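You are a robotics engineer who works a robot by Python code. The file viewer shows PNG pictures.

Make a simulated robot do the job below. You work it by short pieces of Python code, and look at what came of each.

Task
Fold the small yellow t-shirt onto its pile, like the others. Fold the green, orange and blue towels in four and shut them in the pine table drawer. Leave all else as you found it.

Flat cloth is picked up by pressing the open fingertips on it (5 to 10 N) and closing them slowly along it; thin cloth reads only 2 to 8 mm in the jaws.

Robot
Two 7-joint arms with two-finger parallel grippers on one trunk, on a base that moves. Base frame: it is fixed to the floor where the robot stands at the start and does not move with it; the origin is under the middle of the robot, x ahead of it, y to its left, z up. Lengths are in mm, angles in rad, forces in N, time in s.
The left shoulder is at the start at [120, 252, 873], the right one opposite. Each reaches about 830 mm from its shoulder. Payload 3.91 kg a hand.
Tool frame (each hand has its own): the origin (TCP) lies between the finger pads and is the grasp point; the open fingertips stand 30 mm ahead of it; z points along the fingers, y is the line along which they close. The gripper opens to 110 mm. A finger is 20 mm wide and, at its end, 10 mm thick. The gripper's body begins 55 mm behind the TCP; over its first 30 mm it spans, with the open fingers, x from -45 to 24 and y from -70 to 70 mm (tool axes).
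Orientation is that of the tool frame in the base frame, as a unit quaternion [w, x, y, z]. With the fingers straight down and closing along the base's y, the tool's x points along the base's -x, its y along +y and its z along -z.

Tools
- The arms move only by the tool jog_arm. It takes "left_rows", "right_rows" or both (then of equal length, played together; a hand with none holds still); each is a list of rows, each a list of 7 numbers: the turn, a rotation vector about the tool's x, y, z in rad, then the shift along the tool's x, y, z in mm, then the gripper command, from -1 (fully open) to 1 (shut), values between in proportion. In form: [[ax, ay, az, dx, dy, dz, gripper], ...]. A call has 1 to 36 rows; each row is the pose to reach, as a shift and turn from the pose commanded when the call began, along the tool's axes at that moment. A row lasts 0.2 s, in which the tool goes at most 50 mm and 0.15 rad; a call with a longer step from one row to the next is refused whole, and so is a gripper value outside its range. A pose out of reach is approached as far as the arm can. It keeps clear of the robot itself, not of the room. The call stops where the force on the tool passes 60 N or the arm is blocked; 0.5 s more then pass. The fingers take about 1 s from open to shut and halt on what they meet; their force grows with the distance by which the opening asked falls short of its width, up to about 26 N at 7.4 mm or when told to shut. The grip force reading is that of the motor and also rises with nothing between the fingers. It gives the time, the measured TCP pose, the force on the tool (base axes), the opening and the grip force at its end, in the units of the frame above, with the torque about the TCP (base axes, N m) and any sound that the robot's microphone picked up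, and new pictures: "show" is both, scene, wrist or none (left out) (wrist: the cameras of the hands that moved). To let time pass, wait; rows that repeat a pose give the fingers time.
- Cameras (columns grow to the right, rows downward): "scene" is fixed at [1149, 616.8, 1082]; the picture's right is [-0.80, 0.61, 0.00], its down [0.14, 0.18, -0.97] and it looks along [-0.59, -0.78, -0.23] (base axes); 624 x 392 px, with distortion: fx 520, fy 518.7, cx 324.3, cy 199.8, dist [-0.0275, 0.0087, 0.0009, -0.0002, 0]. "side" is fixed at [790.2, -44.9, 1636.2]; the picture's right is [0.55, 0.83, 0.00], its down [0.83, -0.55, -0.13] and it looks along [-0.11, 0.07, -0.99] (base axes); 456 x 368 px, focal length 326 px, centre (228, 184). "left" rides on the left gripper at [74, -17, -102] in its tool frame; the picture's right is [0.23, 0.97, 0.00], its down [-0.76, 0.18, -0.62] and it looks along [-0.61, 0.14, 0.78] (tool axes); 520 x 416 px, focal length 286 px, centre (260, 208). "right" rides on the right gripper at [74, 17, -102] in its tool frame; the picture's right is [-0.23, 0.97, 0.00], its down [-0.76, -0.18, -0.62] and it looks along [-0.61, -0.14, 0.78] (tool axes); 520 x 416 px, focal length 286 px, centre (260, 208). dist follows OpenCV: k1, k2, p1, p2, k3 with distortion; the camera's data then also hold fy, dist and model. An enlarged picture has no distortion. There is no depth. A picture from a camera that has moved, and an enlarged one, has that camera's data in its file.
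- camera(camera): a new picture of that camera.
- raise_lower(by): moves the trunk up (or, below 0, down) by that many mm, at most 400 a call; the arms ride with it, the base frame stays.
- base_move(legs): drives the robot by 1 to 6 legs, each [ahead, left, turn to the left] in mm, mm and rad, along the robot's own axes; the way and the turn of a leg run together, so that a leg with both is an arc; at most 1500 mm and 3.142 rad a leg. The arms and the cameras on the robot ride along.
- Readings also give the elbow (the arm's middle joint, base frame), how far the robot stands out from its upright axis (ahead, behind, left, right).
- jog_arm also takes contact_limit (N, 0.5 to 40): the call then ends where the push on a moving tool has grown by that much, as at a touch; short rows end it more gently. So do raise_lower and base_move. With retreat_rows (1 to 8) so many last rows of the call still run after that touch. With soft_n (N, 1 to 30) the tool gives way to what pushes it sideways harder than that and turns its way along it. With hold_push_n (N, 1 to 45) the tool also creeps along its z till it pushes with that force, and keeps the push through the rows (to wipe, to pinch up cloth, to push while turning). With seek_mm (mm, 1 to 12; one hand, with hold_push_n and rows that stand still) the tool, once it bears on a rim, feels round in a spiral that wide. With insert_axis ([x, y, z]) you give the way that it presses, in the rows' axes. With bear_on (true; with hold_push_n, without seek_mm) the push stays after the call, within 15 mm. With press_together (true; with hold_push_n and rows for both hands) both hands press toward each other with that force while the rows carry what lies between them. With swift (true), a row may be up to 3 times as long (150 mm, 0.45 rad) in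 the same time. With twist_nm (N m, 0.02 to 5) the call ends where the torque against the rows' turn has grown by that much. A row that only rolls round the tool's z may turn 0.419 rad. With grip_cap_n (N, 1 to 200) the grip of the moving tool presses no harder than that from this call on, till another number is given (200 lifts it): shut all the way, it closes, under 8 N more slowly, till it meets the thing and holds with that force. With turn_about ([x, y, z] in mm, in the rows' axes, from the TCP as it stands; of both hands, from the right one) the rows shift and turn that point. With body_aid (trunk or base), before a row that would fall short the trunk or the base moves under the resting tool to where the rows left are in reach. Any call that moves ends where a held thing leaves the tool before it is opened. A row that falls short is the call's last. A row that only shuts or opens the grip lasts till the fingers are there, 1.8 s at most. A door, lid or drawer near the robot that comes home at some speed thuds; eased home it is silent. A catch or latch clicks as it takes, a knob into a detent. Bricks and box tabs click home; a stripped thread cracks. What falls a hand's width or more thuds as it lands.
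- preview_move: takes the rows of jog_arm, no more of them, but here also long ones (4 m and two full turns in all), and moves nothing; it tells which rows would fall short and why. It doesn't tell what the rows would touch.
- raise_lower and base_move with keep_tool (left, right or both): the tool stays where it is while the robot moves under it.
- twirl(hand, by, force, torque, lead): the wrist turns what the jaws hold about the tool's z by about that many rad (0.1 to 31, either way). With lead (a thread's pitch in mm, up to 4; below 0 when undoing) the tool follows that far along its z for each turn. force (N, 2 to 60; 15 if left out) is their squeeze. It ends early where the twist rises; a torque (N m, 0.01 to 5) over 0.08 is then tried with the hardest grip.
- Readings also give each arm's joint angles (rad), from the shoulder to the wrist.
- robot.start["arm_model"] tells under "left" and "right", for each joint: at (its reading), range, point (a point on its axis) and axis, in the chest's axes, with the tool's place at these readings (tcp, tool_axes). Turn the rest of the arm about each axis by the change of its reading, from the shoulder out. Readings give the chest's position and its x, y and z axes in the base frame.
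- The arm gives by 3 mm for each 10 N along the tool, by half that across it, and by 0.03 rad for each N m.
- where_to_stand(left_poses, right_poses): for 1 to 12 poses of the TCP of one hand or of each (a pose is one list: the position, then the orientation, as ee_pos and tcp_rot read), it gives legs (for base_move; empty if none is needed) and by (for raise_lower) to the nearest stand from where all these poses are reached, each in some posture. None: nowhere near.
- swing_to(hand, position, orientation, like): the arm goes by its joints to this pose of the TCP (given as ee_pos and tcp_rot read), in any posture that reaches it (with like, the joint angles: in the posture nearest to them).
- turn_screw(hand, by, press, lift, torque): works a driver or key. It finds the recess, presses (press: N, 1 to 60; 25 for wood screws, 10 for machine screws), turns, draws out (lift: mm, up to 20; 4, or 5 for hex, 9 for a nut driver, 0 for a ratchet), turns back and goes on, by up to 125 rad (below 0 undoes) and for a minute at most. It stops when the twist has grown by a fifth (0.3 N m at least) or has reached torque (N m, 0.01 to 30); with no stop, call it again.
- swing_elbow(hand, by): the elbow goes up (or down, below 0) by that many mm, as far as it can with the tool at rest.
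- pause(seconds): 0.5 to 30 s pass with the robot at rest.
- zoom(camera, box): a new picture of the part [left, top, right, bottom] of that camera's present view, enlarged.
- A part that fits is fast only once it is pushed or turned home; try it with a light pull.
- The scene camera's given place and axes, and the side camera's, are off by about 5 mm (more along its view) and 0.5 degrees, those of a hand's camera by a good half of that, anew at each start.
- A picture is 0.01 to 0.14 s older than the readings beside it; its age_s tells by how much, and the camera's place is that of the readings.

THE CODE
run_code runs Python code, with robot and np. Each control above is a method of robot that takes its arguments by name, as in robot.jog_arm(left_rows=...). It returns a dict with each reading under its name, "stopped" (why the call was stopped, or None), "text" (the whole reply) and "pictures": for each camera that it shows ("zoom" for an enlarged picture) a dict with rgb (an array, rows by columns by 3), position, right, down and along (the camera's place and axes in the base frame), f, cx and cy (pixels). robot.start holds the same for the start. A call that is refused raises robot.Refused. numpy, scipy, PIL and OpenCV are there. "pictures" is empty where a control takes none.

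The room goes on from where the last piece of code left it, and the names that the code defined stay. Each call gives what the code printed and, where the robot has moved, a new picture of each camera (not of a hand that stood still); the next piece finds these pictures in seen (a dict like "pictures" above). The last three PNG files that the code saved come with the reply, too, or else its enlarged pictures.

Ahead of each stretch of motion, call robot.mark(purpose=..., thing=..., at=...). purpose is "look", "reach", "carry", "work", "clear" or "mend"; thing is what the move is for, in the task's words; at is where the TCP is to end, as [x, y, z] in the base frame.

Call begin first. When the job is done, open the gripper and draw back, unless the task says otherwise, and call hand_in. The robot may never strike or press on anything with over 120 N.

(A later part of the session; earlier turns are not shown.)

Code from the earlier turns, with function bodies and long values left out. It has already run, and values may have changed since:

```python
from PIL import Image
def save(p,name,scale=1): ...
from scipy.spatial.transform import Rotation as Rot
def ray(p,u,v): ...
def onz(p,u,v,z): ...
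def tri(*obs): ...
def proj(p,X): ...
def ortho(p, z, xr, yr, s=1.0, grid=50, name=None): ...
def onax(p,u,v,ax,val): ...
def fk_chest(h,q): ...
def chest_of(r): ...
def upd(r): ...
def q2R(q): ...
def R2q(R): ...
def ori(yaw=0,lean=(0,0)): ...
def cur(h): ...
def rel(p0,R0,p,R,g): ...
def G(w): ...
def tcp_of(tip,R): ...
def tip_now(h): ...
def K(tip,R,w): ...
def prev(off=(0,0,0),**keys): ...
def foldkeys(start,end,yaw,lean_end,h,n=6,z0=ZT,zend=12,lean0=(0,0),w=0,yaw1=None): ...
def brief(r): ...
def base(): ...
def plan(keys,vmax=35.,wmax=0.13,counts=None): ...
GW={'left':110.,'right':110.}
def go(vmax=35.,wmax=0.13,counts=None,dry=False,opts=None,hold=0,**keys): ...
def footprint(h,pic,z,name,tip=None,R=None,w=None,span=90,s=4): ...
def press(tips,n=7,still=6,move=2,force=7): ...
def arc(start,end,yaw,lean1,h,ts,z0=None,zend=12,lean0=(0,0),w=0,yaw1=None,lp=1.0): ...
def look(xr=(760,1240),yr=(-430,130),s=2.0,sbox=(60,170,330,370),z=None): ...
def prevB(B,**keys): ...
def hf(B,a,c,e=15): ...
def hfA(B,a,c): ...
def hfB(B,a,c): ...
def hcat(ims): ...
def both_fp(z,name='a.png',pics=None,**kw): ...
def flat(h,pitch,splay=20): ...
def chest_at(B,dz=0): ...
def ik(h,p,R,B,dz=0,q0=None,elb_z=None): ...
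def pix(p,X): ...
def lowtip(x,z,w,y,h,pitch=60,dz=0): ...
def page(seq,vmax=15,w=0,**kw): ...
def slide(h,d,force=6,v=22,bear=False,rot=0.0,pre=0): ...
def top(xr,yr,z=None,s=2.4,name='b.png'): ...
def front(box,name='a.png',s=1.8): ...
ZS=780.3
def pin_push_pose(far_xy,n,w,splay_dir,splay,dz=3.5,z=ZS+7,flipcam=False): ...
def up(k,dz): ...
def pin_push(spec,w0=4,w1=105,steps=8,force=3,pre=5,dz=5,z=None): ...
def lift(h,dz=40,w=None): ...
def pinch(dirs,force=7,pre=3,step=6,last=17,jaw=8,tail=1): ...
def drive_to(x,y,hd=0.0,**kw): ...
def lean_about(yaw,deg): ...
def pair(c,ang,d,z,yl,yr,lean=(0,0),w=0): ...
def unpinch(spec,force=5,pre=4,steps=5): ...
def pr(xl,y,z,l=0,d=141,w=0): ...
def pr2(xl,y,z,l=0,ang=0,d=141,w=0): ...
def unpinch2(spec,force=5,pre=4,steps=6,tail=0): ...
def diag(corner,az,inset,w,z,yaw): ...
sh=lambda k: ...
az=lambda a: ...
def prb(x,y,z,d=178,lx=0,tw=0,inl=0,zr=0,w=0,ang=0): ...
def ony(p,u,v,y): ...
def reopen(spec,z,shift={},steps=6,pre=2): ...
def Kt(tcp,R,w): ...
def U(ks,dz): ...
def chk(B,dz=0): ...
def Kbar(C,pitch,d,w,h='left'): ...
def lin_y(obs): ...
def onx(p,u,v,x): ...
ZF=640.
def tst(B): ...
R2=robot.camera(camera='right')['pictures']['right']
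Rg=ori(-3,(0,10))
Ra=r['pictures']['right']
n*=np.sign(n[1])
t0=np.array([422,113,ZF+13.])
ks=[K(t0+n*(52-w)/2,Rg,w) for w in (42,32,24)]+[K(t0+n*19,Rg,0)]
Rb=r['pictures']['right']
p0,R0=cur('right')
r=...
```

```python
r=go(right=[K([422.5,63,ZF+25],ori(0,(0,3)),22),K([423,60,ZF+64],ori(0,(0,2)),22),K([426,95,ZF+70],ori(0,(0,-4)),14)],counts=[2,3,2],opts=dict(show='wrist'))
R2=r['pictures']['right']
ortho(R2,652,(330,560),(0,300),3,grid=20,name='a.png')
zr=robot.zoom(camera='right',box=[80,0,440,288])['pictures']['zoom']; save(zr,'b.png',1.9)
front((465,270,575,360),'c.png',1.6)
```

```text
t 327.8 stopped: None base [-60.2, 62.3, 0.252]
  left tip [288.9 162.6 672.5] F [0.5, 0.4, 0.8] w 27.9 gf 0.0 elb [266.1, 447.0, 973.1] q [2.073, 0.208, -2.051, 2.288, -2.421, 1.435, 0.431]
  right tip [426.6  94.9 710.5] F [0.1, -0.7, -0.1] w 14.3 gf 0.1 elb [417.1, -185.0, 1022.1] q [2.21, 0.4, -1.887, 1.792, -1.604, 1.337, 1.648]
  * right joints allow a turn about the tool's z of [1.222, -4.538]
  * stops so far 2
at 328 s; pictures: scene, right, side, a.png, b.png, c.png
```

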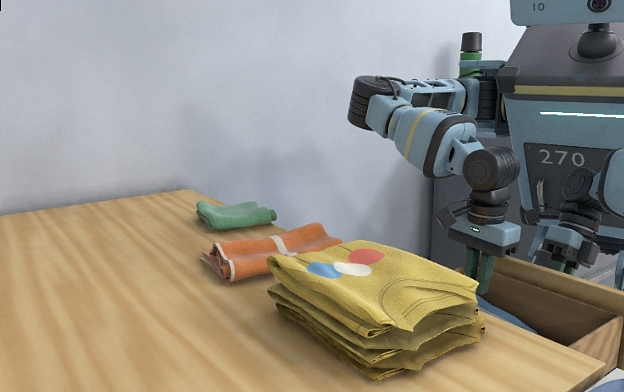

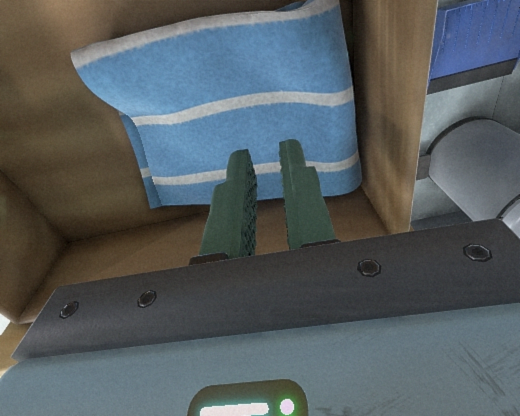

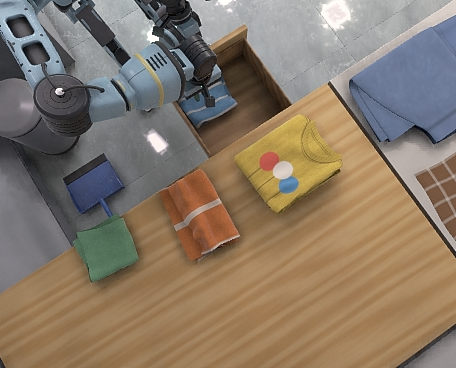

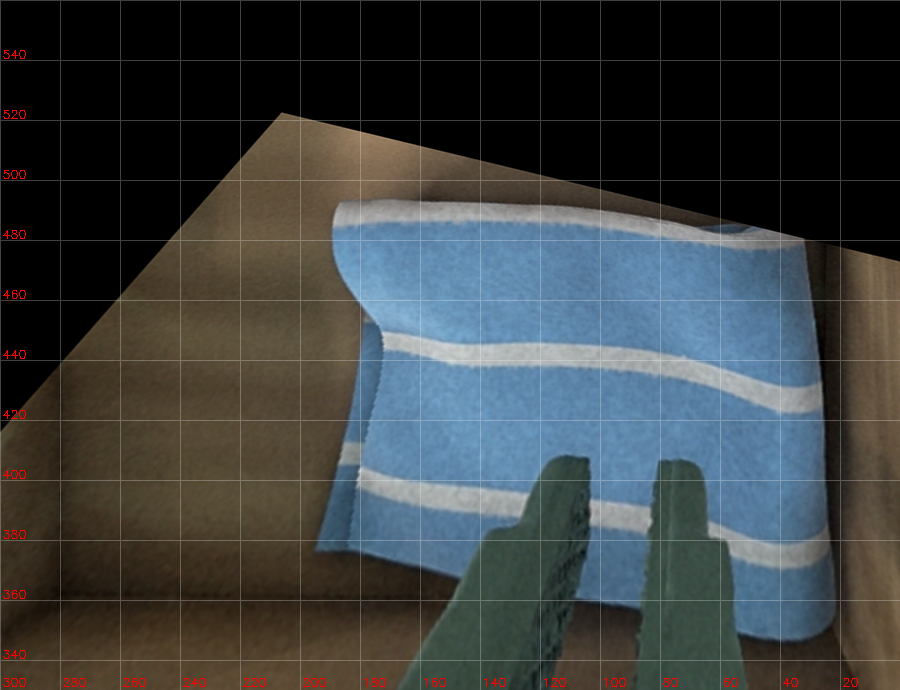

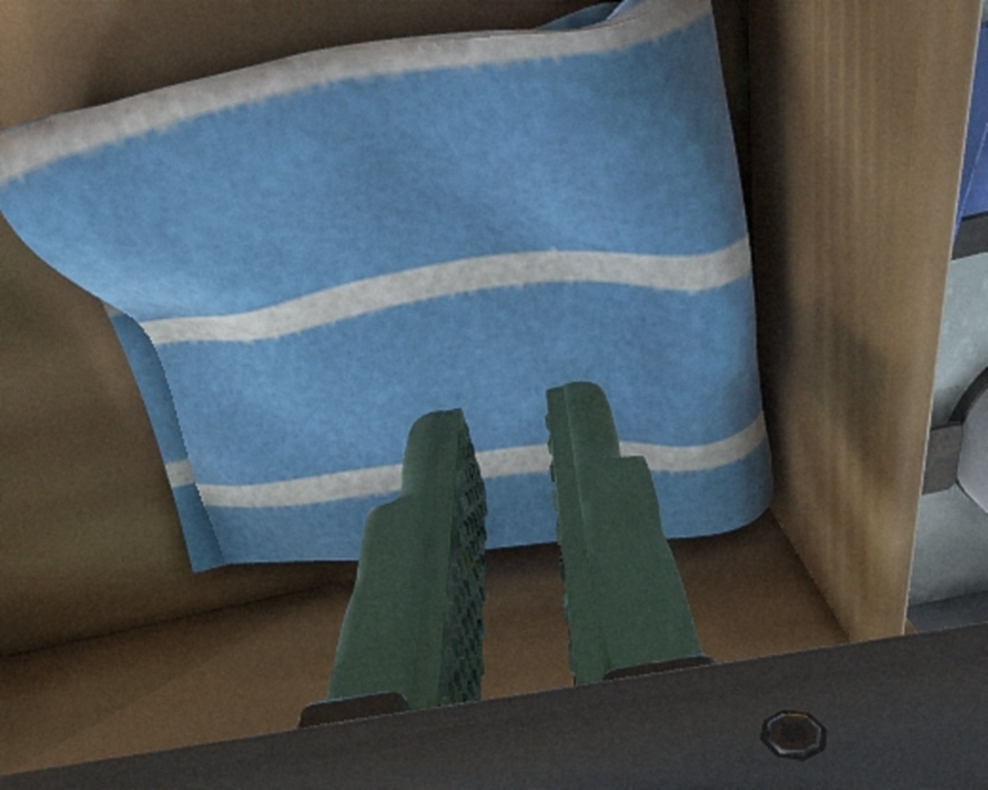

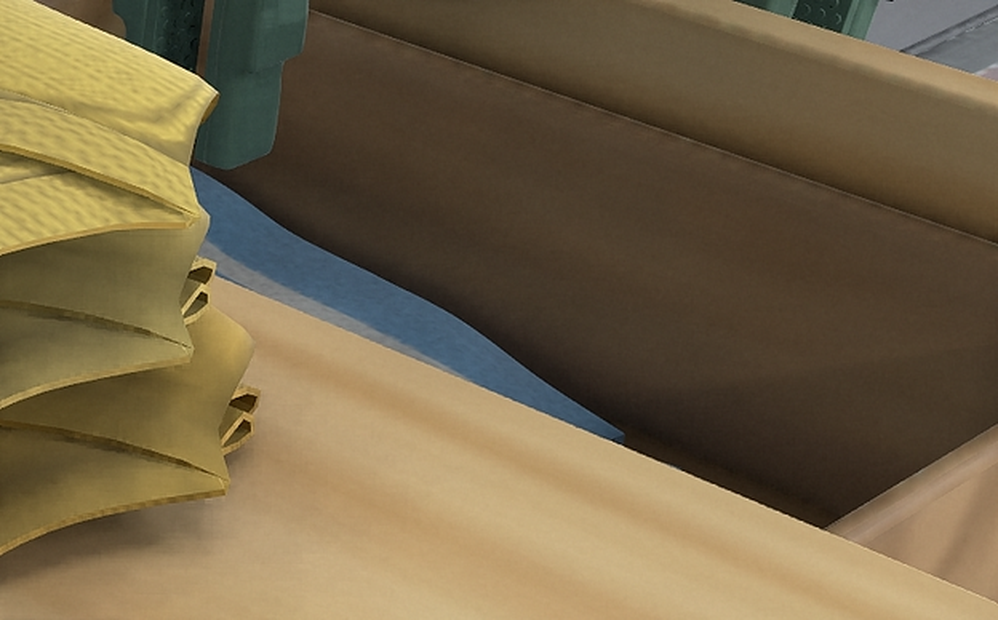

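```python
r=go(right=[K([425,104,ZF+44],ori(0),24),K([425,106,ZF+20],ori(0),26)],counts=[1,2])
r=slide('right',(6,66),force=4,v=20,pre=2)
Rg=ori(-3,(0,10))
ks=[K([429,168,ZF+40],ori(-1,(0,2)),32),K([425,118,ZF+48],ori(-3,(0,8)),52),K([424,111,ZF+28],Rg,52),K([424,112,ZF+13],Rg,52)]
r=go(right=ks,counts=[2,3,1,1],opts=dict(show='wrist'))
Ra=r['pictures']['right']
n=Rg.apply([0,1,0]); n*=np.sign(n[1]); t0=np.array([424,112,ZF+13.])
ks=[K(t0+n*(52-w)/2,Rg,w) for w in (42,32,24)]+[K(t0+n*20,Rg,0)]
r=go(right=ks,counts=[1,1,1,1],hold=2,opts=dict(show='wrist',grip_cap_n=20))
Rb=r['pictures']['right']
Image.fromarray(hcat([Ra['rgb'],Rb['rgb']])).save('b.png')
ortho(Rb,652,(330,560),(0,300),3,grid=20,name='a.png')
```

```text
t 328.9 stopped: None base [-60.2, 62.3, 0.252]
  left tip [288.9 162.7 672.6] F [0.5, 0.2, 0.7] w 27.9 gf 0.1 elb [266.1, 447.9, 972.9] q [2.075, 0.208, -2.051, 2.29, -2.421, 1.435, 0.431]
  right tip [424.7 104.9 660.1] F [-0.2, -0.1, 0.4] w 24.4 gf 0.0 elb [416.2, -182.0, 993.0] q [2.124, 0.389, -1.932, 1.751, -1.689, 1.206, 1.637]
  * right joints allow a turn about the tool's z of [1.396, -4.538]
  * stops so far 2
t 330.6 stopped: None base [-60.2, 62.2, 0.252]
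  left tip [288.7 162.6 672.6] F [0.3, 0.2, 0.5] w 27.9 gf 0.1 elb [266.1, 447.2, 972.9] q [2.075, 0.208, -2.051, 2.288, -2.421, 1.435, 0.431]
  right tip [431.1 171.3 655. ] F [-0.6, -0.8, 2.1] w 24.4 gf 0.0 elb [412.1, -117.9, 979.2] q [2.08, 0.197, -1.887, 1.524, -1.649, 1.234, 1.6]
  * right joints allow a turn about the tool's z of [1.396, -4.538]
  * stops so far 2
t 332.4 stopped: None base [-60.2, 62.3, 0.252]
  left tip [288.9 162.8 672.6] F [0.6, 0.2, 0.6] w 27.9 gf 0.0 elb [265.8, 448.0, 973.1] q [2.075, 0.208, -2.049, 2.29, -2.421, 1.436, 0.431]
  right tip [423.1 112.2 651.9] F [-0.3, -0.3, 0.5] w 51.5 gf 0.0 elb [410.9, -215.1, 976.0] q [2.065, 0.489, -1.895, 1.819, -1.778, 1.058, 1.682]
  * right joints allow a turn about the tool's z of [1.396, -4.712]
  * stops so far 2
t 334.0 stopped: None base [-60.2, 62.3, 0.252]
  left tip [288.8 162.7 672.5] F [0.4, 0.6, 0.5] w 27.9 gf 0.0 elb [265.8, 448.0, 973.1] q [2.075, 0.208, -2.051, 2.29, -2.421, 1.436, 0.431]
  right tip [425.3 131.4 657.7] F [0.0, 0.1, 1.3] w 11.1 gf 13.5 elb [412.9, -198.0, 976.1] q [2.065, 0.438, -1.874, 1.775, -1.759, 1.075, 1.691]
  * left_mean force [0.46, 0.32, 0.63]
  * right_mean force [-0.16, -0.14, 0.75]
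  * right joints allow a turn about the tool's z of [1.396, -4.712]
  * stops so far 2
at 334 s; pictures: scene, right, side, b.png, a.png
```

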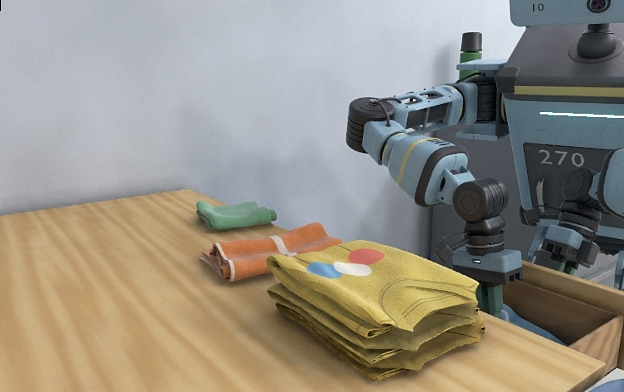

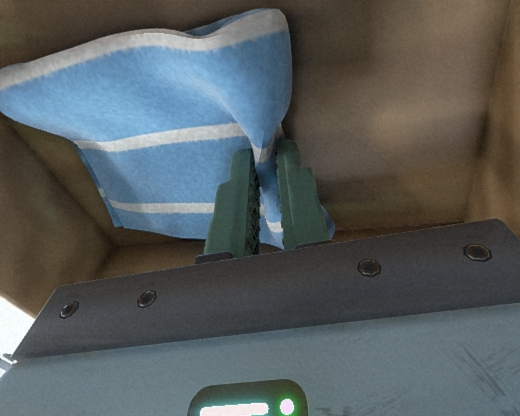

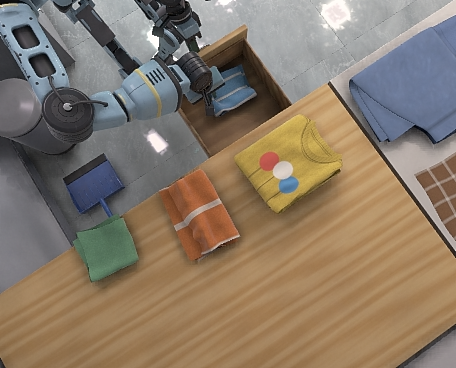

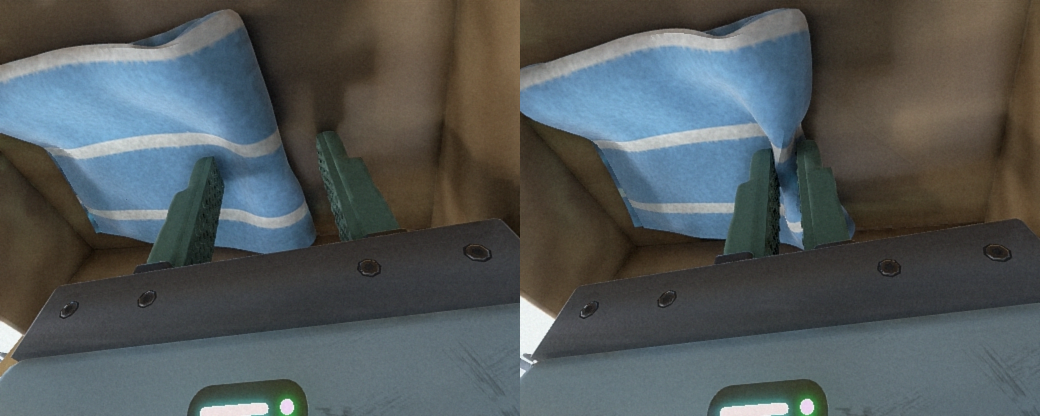

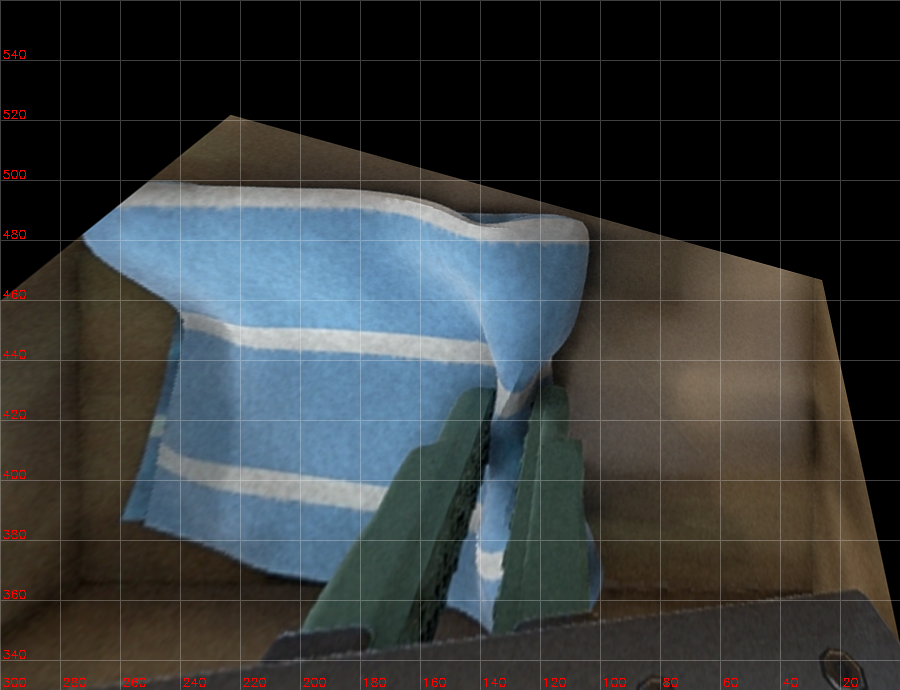

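```python
r=go(right=[K([428,128,ZF+70],ori(-2,(0,6)),0),K([438,85,ZF+205],ori(0),0),K([445,-60,ZF+225],ori(0),0)],counts=[2,4,5],hold=1,opts=dict(show='both'))
z1=front((370,150,500,300),'c.png',1.8)
zs=robot.zoom(camera='side',box=[120,60,240,170])['pictures']['zoom']; save(zs,'a.png',2)
```

```text
t 336.8 stopped: None base [-60.1, 62.3, 0.252]
  left tip [289.1 163.  672.5] F [0.4, 0.4, 0.4] w 27.9 gf 0.1 elb [267.0, 447.8, 972.1] q [2.077, 0.208, -2.049, 2.292, -2.419, 1.436, 0.431]
  right tip [444.9 -59.8 863.9] F [0.0, 0.0, -0.6] w 10.4 gf 15.6 elb [350.8, -354.1, 1078.1] q [2.47, 0.939, -1.717, 2.065, -1.379, 1.571, 1.363]
  * right joints allow a turn about the tool's z of [1.571, -4.363]
  * stops so far 2
at 337 s; pictures: scene, right, side, c.png, a.png
```

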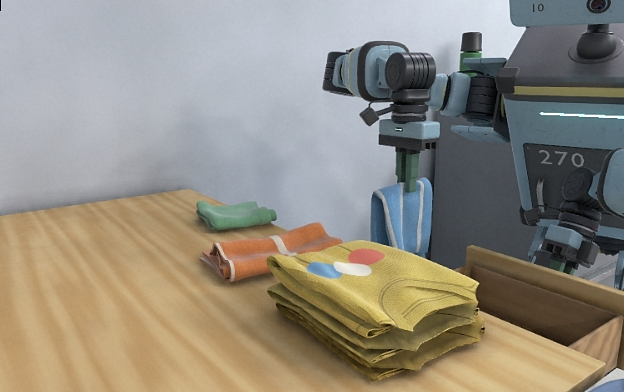

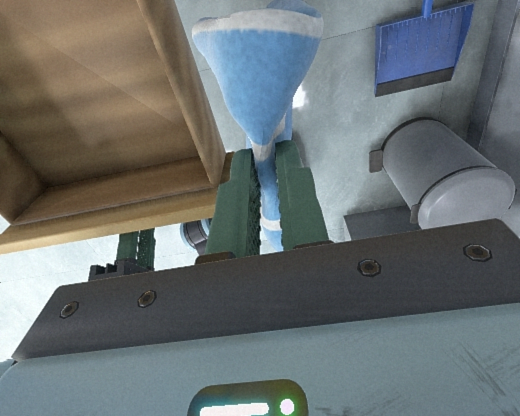

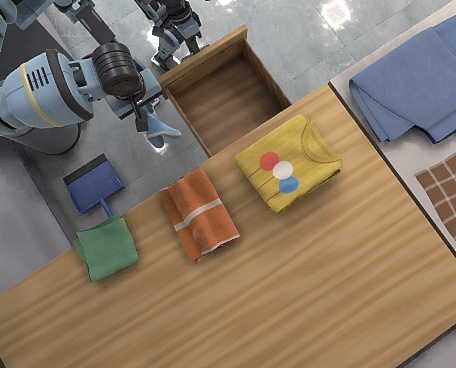

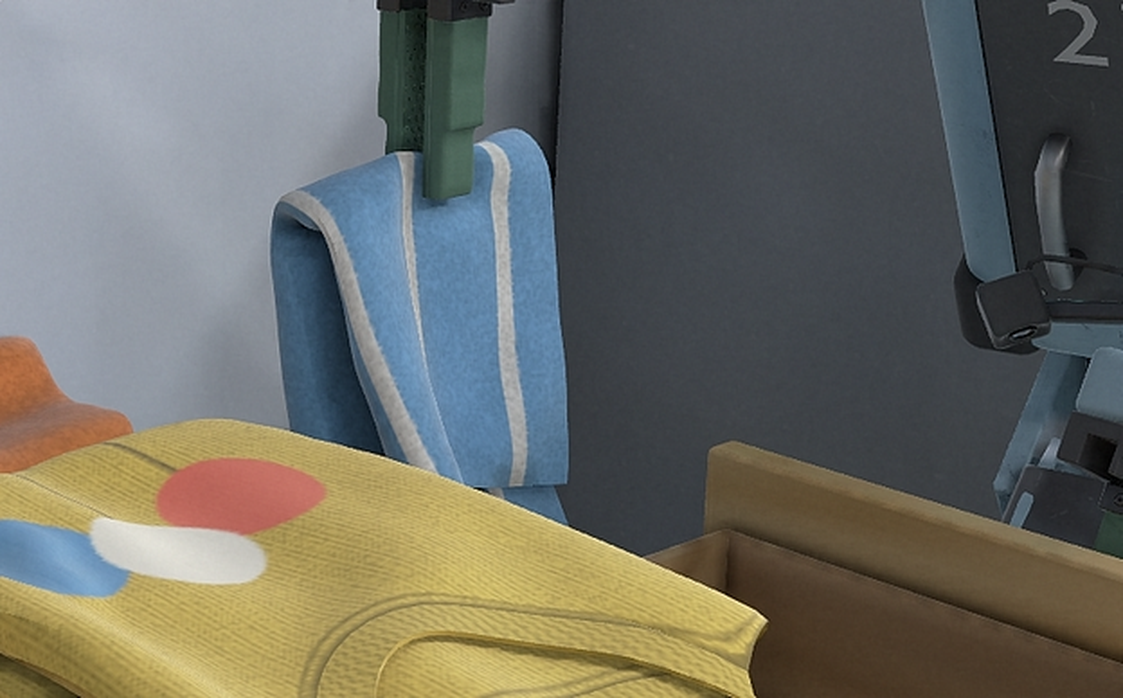

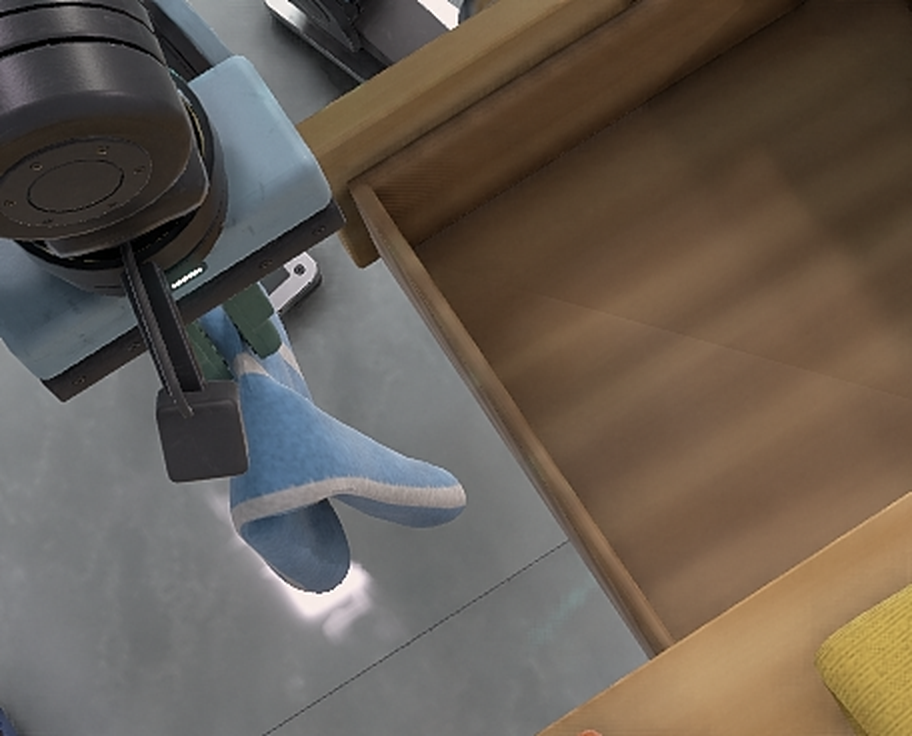

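```python
ks=[K([428,-52,ZF+165],ori(0,(0,-4)),0),K([422,12,ZF+140],ori(0,(0,-12)),0),K([421,85,ZF+108],ori(0,(0,-16)),0),K([421,138,ZF+66],ori(0,(0,-16)),0)]
r=go(right=ks,counts=[3,3,4,4],opts=dict(show='both'))
R2=r['pictures']['right']
ortho(R2,648,(330,560),(0,300),3,grid=20,name='a.png')
zs=robot.zoom(camera='side',box=[150,45,280,155])['pictures']['zoom']; save(zs,'c.png',2)
```

```text
t 343.1 stopped: None base [-60.2, 62.3, 0.252]
  left tip [289.  162.6 672.6] F [0.5, 0.3, 0.7] w 27.9 gf 0.1 elb [265.8, 447.1, 972.9] q [2.073, 0.208, -2.053, 2.288, -2.423, 1.435, 0.431]
  right tip [420.7 138.1 706.9] F [-0.2, -0.8, -0.1] w 10.4 gf 16.0 elb [411.1, -97.9, 1009.1] q [2.168, 0.138, -1.869, 1.527, -1.545, 1.543, 1.634]
  * right joints allow a turn about the tool's z of [1.396, -4.538]
  * stops so far 2
at 343 s; pictures: scene, right, side, a.png, c.png
```

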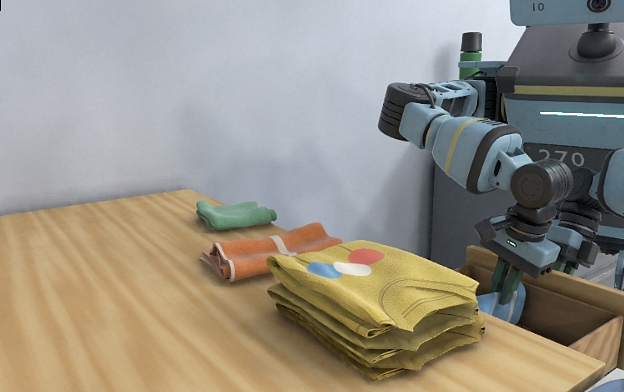

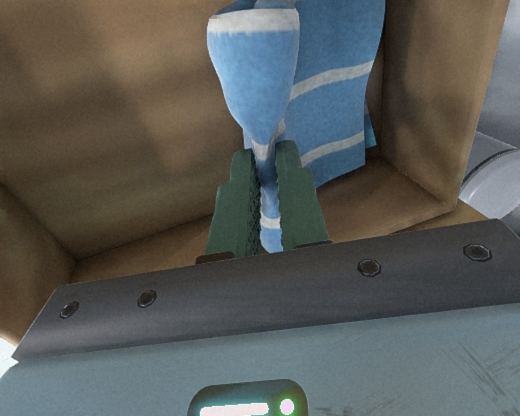

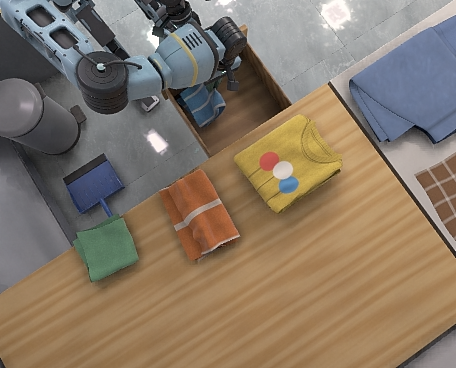

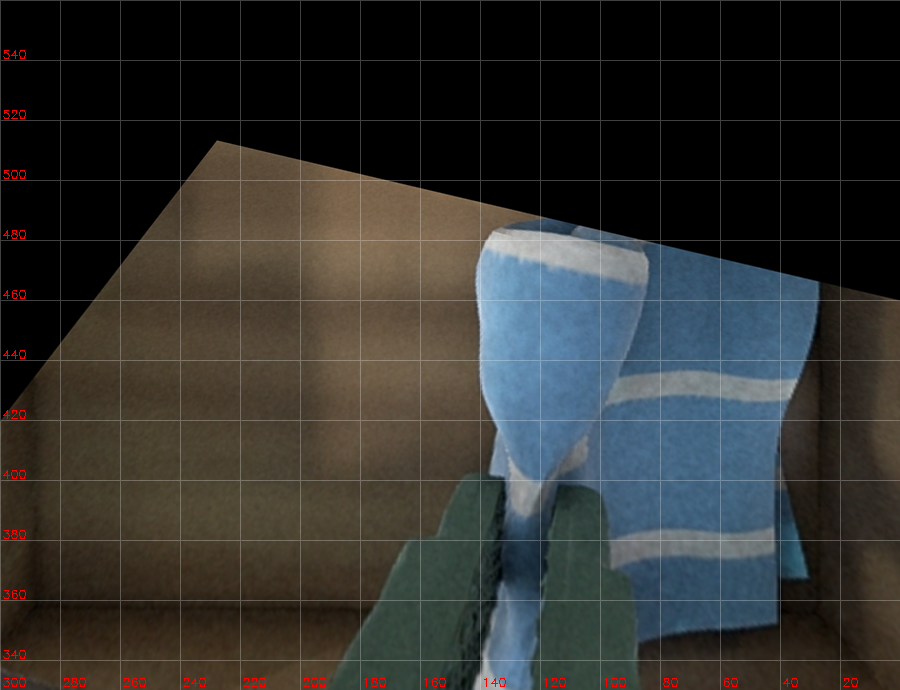

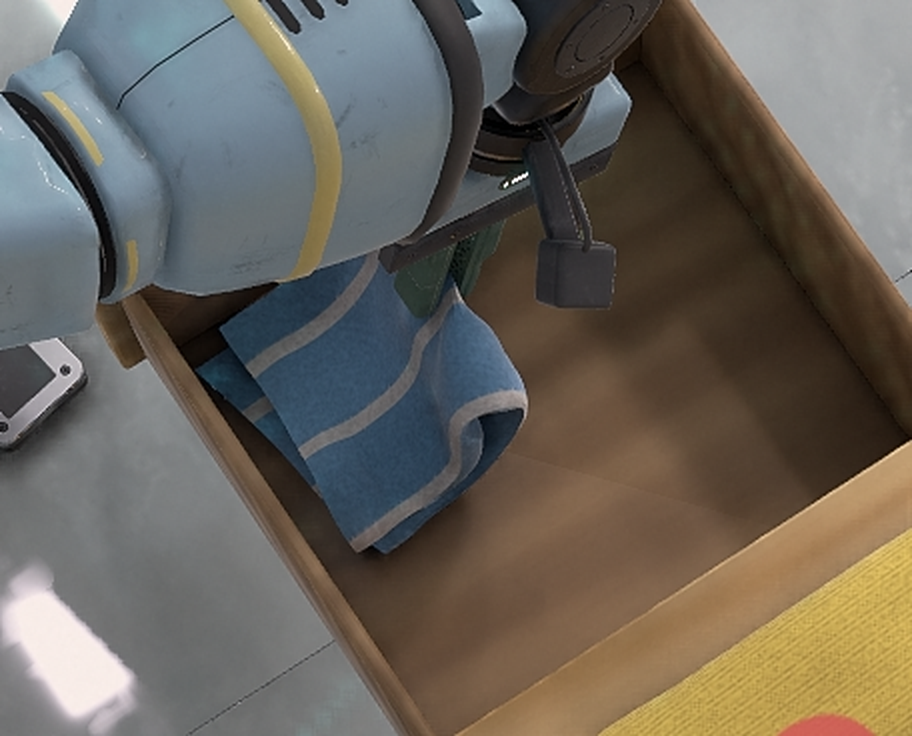

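```python
ks=[K([422,152,ZF+42],ori(0,(0,-22)),0),K([423,157,ZF+20],ori(0,(0,-26)),0),K([423,163,ZF+22],ori(0,(0,-26)),26),K([426,180,ZF+62],ori(0,(0,-20)),28),K([450,150,ZF+120],ori(10,(0,-6)),28)]
r=go(right=ks,counts=[2,2,2,3,3],opts=dict(show='both'))
R2=r['pictures']['right']
ortho(R2,654,(330,560),(0,300),3,grid=20,name='a.png')
zs=robot.zoom(camera='side',box=[150,45,280,155])['pictures']['zoom']; save(zs,'c.png',2)
front((465,270,575,360),'b.png',1.6)
```

```text
t 346.1 stopped: None base [-60.2, 62.3, 0.252]
  left tip [288.9 163.  672.5] F [0.3, 0.4, 0.7] w 27.9 gf 0.0 elb [266.1, 448.0, 973.0] q [2.073, 0.208, -2.053, 2.288, -2.423, 1.435, 0.431]
  right tip [449.2 150.5 760.3] F [0.0, -0.3, 0.2] w 26.5 gf 0.0 elb [415.0, -128.0, 1033.8] q [2.234, 0.232, -1.773, 1.553, -1.513, 1.491, 1.381]
  * right joints allow a turn about the tool's z of [1.571, -4.363]
  * stops so far 2
at 346 s; pictures: scene, right, side, a.png, c.png, b.png
```

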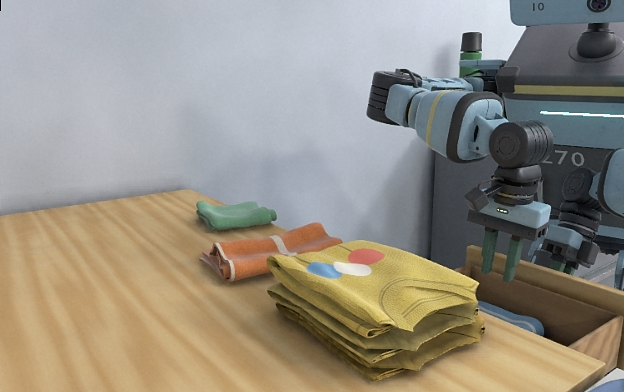

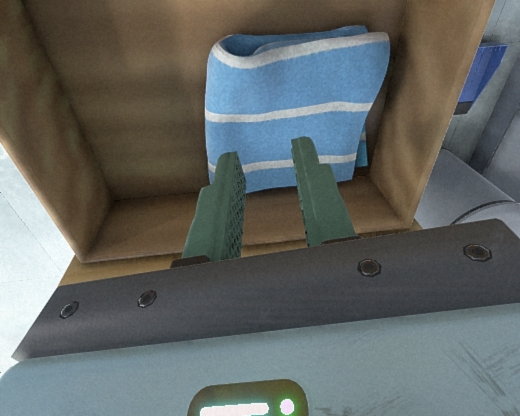

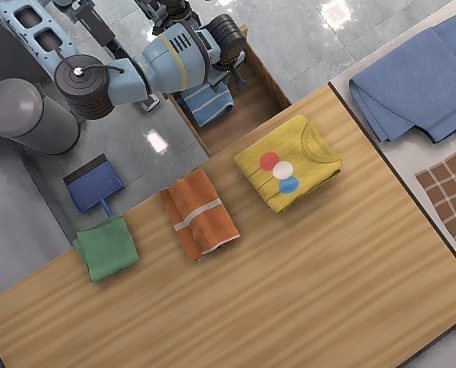

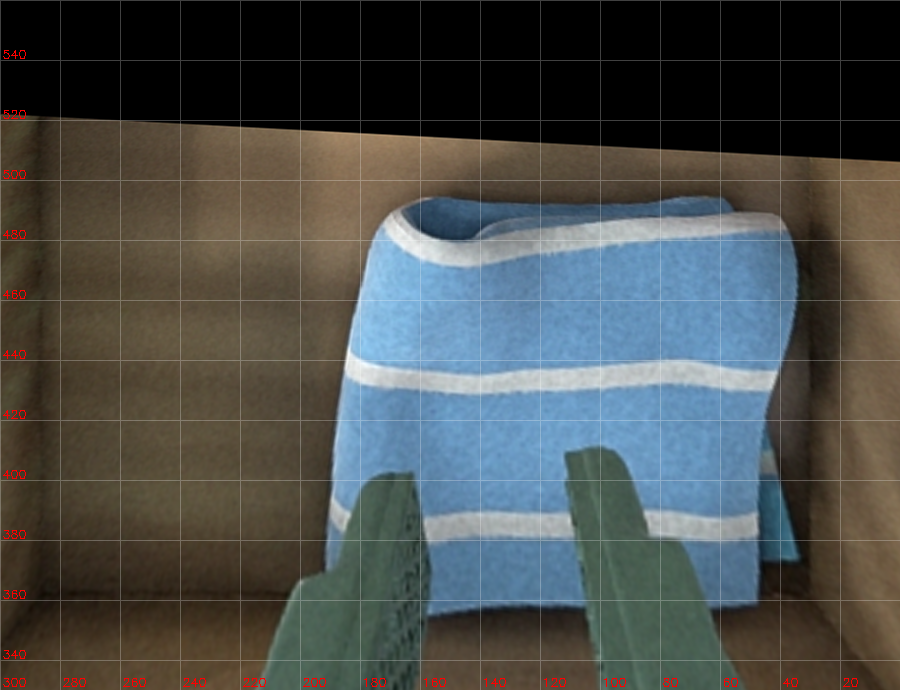

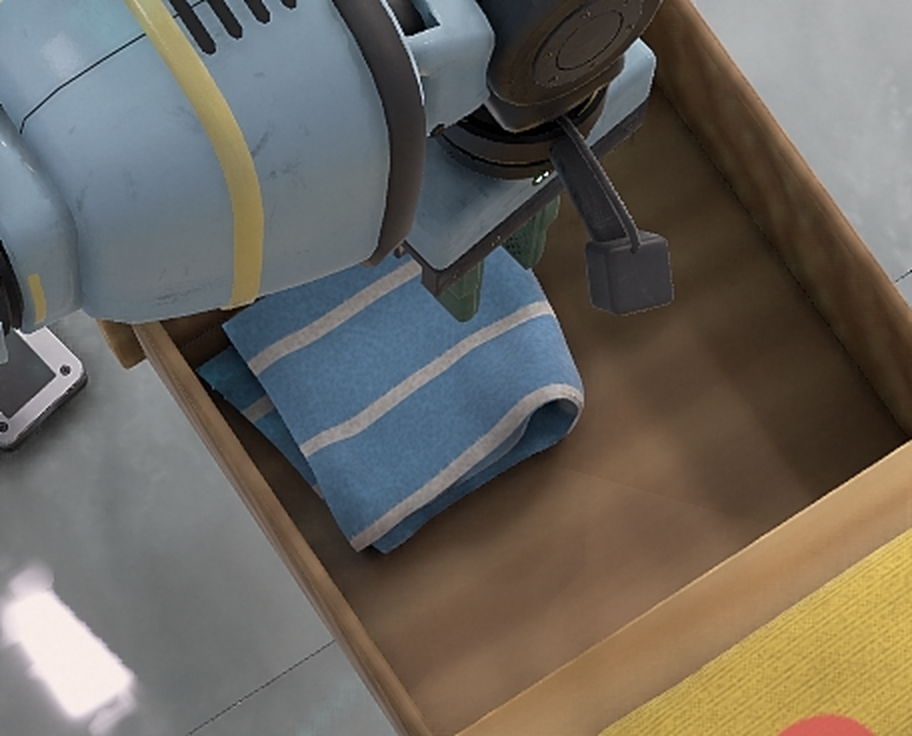

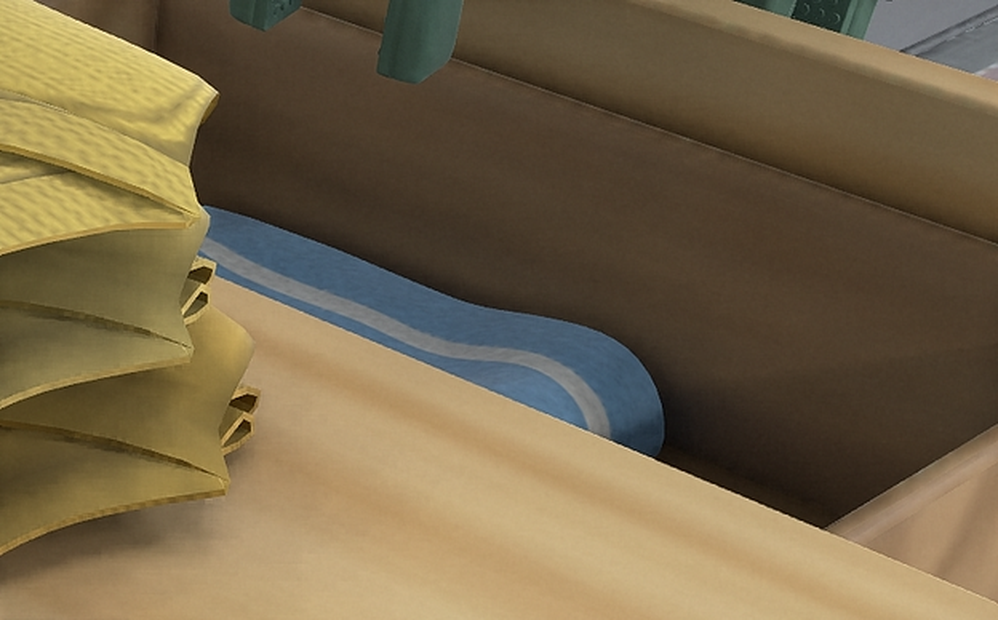

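```python
robot.mark(purpose='reach',thing='orange towel',at=[640,-80,835])
ks=[Kt((470,110,850),ori(45,(18,0)),28),Kt((520,40,850),flat('right',50,15),28)]
r=go(right=ks,vmax=40,wmax=0.145,opts=dict(show='both'))
R2=r['pictures']['right']; save(R2,'a.png',2)
top((560,860),(-430,20),z=ZS+15,s=2.4,name='b.png')
```

```text
t 349.2 stopped: None base [-60.2, 62.3, 0.252]
  left tip [289.  162.8 672.7] F [0.6, 0.3, 0.4] w 27.9 gf 0.2 elb [266.1, 448.0, 973.0] q [2.077, 0.208, -2.049, 2.29, -2.419, 1.436, 0.431]
  right tip [541.8  47.  830.7] F [-0.4, -0.6, -1.3] w 26.5 gf 0.0 elb [383.9, -294.1, 1087.0] q [2.492, 0.723, -2.11, 2.227, -2.562, 1.164, 0.417]
  * right joints allow a turn about the tool's z of [3.491, -3.84]
  * stops so far 2
at 349 s; pictures: scene, right, side, a.png, b.png
```

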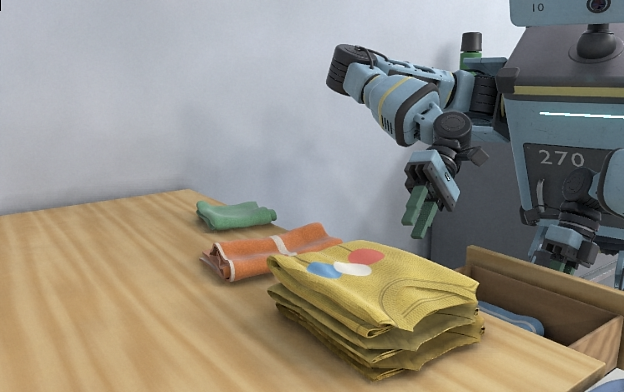

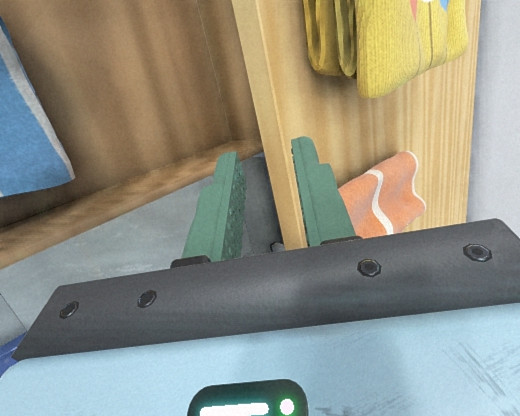

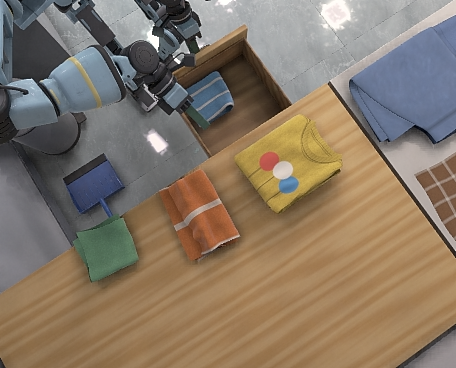

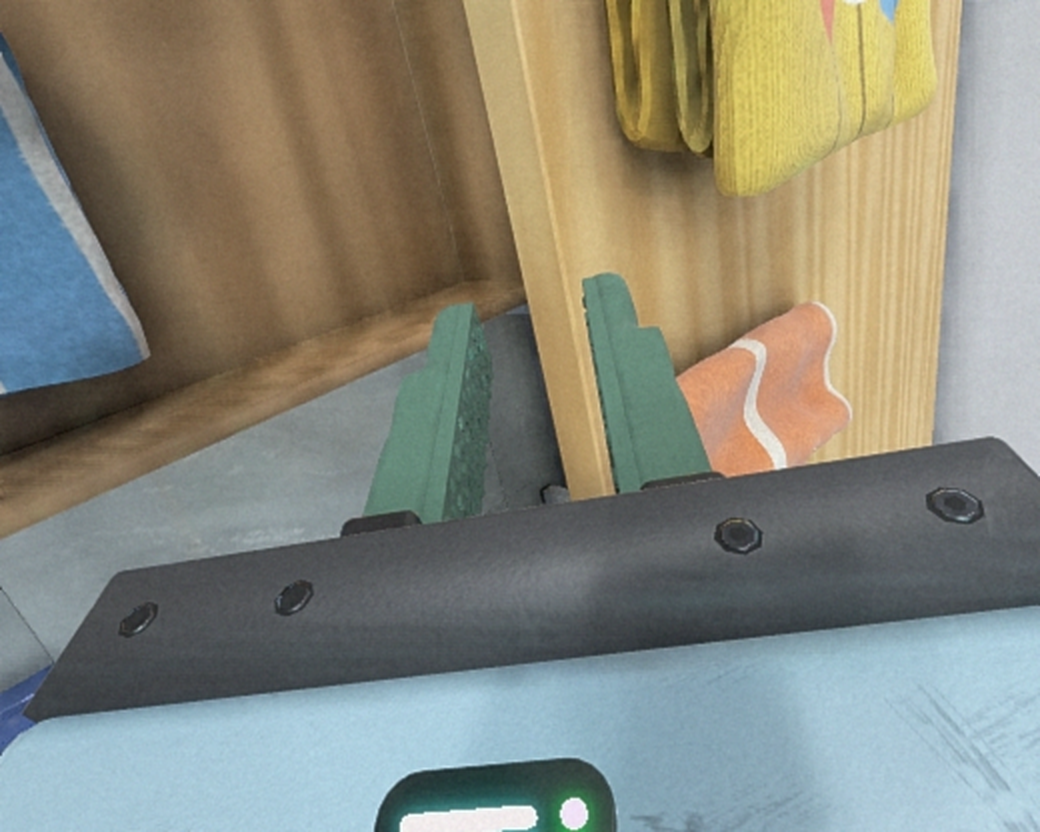

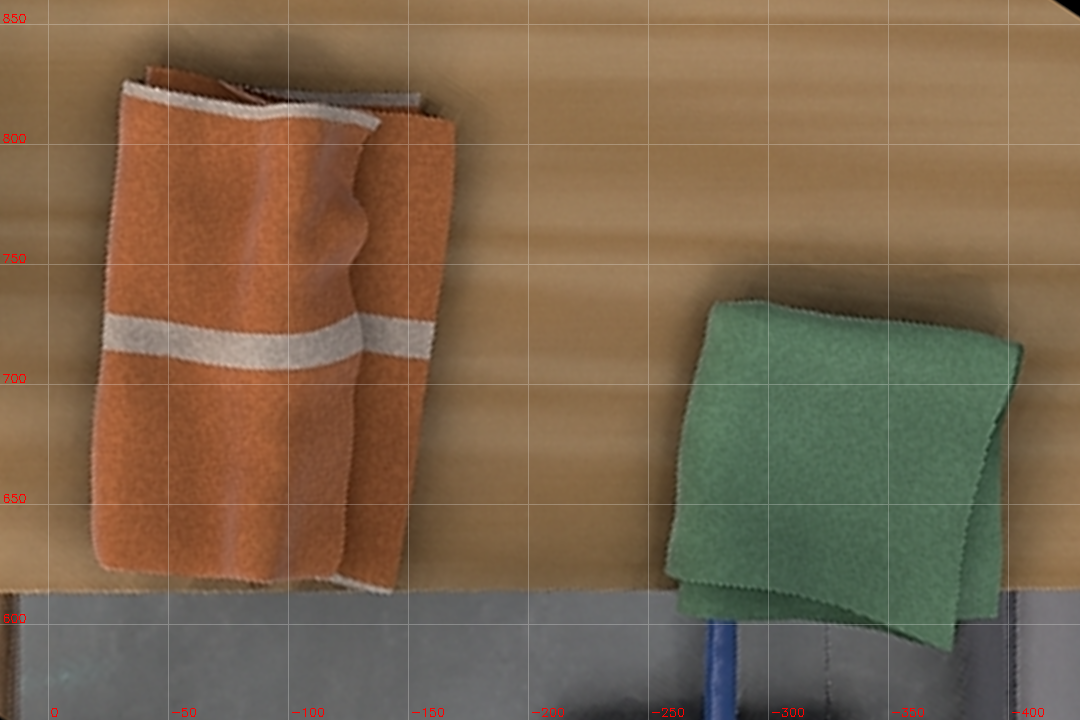

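```python
for u,v in[(395,5),(425,140),(458,265)]: print(onz(R2,u/2,v/2,641).round(1))
print('blue corner',onz(R2,149/2,356/2,662).round(1))
zg=robot.zoom(camera='scene',box=[180,185,350,295])['pictures']['zoom']; save(zg,'c.png',1.8)
```

```text
[681.9 181.2 641. ]
[678.  112.6 641. ]
[677.9  38.  641. ]
blue corner [490.4  49.1 662. ]
at 349 s; pictures: c.png
```

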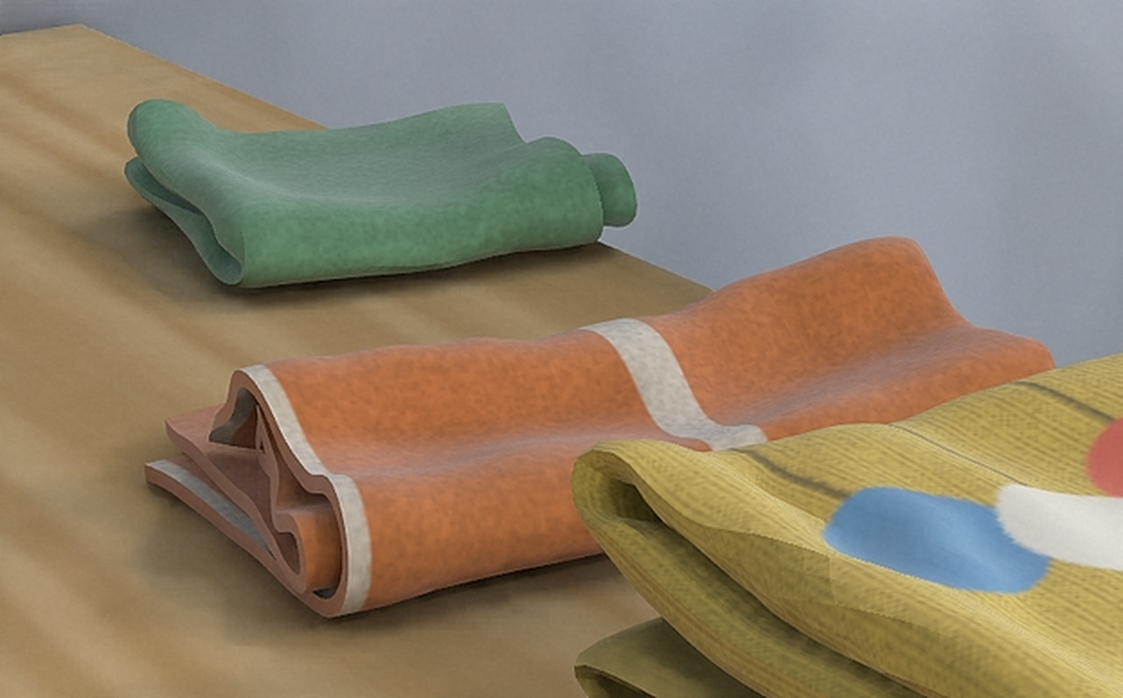

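```python
def lt(x,z,w,y,pitch=60,splay=20,az_=0,outer=False):
    """lower finger's inner (or outer) tip edge at (x,y,z)"""
    R=Rot.from_rotvec([0,0,np.radians(az_)])*flat('right',pitch,splay); n=R.apply([0,1,0]); n*=np.sign(n[2]+0.3*n[0])
    return K(np.array([x,y,z],float)+n*(w/2+(10 if outer else 0)),R,w)
yo=-67
ks=[lt(630,ZS+62,50,-35,outer=True),lt(672,ZS+30,60,yo,outer=True)]
chain=ks+[lt(672,ZS+14,60,yo,outer=True),lt(624,ZS+14,60,yo,outer=True),lt(555,ZS+35,90,yo),lt(550,ZS-28,90,yo),lt(604,ZS-28,90,yo),lt(605,ZS+1,90,yo),lt(605,ZS+1,14,yo)]
t=prev(right=chain); print(t)
if 'every row' in t:
    r=go(right=ks,vmax=35)
    r=go(right=[lt(672,ZS+11,60,yo,outer=True)],counts=[3],opts=dict(contact_limit=2.0,show='wrist'))
    save(r['pictures']['right'],'a.png',1.6)
    front((260,170,400,275),'c.png',1.6)
```

```text
every row is in reach
t 350.9 stopped: None base [-60.2, 62.2, 0.252]
  left tip [288.9 162.5 672.8] F [0.5, 0.3, 0.3] w 27.9 gf 0.0 elb [265.8, 447.1, 972.9] q [2.073, 0.208, -2.051, 2.288, -2.423, 1.435, 0.431]
  right tip [692.9 -66.9 844.7] F [-0.9, -0.9, -1.2] w 59.5 gf 0.0 elb [338.9, -377.0, 1045.0] q [2.372, 1.025, -2.047, 1.834, -2.719, 0.602, 0.051]
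  * right joints allow a turn about the tool's z of [4.712, -3.316]
  * stops so far 2
t 352.4 stopped: stopped in row 3 (right hand): the force on the tool changed by as much as was asked; the commanded pose now lies on the row's line, as far along as the tool got base [-60.2, 62.3, 0.252]
  left tip [288.8 162.6 672.6] F [0.3, 0.2, 0.5] w 27.9 gf 0.0 elb [265.8, 447.1, 972.9] q [2.073, 0.208, -2.053, 2.288, -2.423, 1.435, 0.431]
  right tip [691.9 -66.9 829.9] F [-0.4, -0.8, 0.9] w 58.9 gf 0.2 elb [340.0, -376.9, 1034.9] q [2.318, 1.023, -2.023, 1.827, -2.773, 0.604, 0.08]
  * right joints allow a turn about the tool's z of [4.712, -3.316]
  * stops so far 2
  * stopped in row 3 (right hand) the force on the tool changed by as much as was asked; the commanded pose now lies on the row's line, as far along as the tool got
at 352 s; pictures: scene, right, side, a.png, c.png
```

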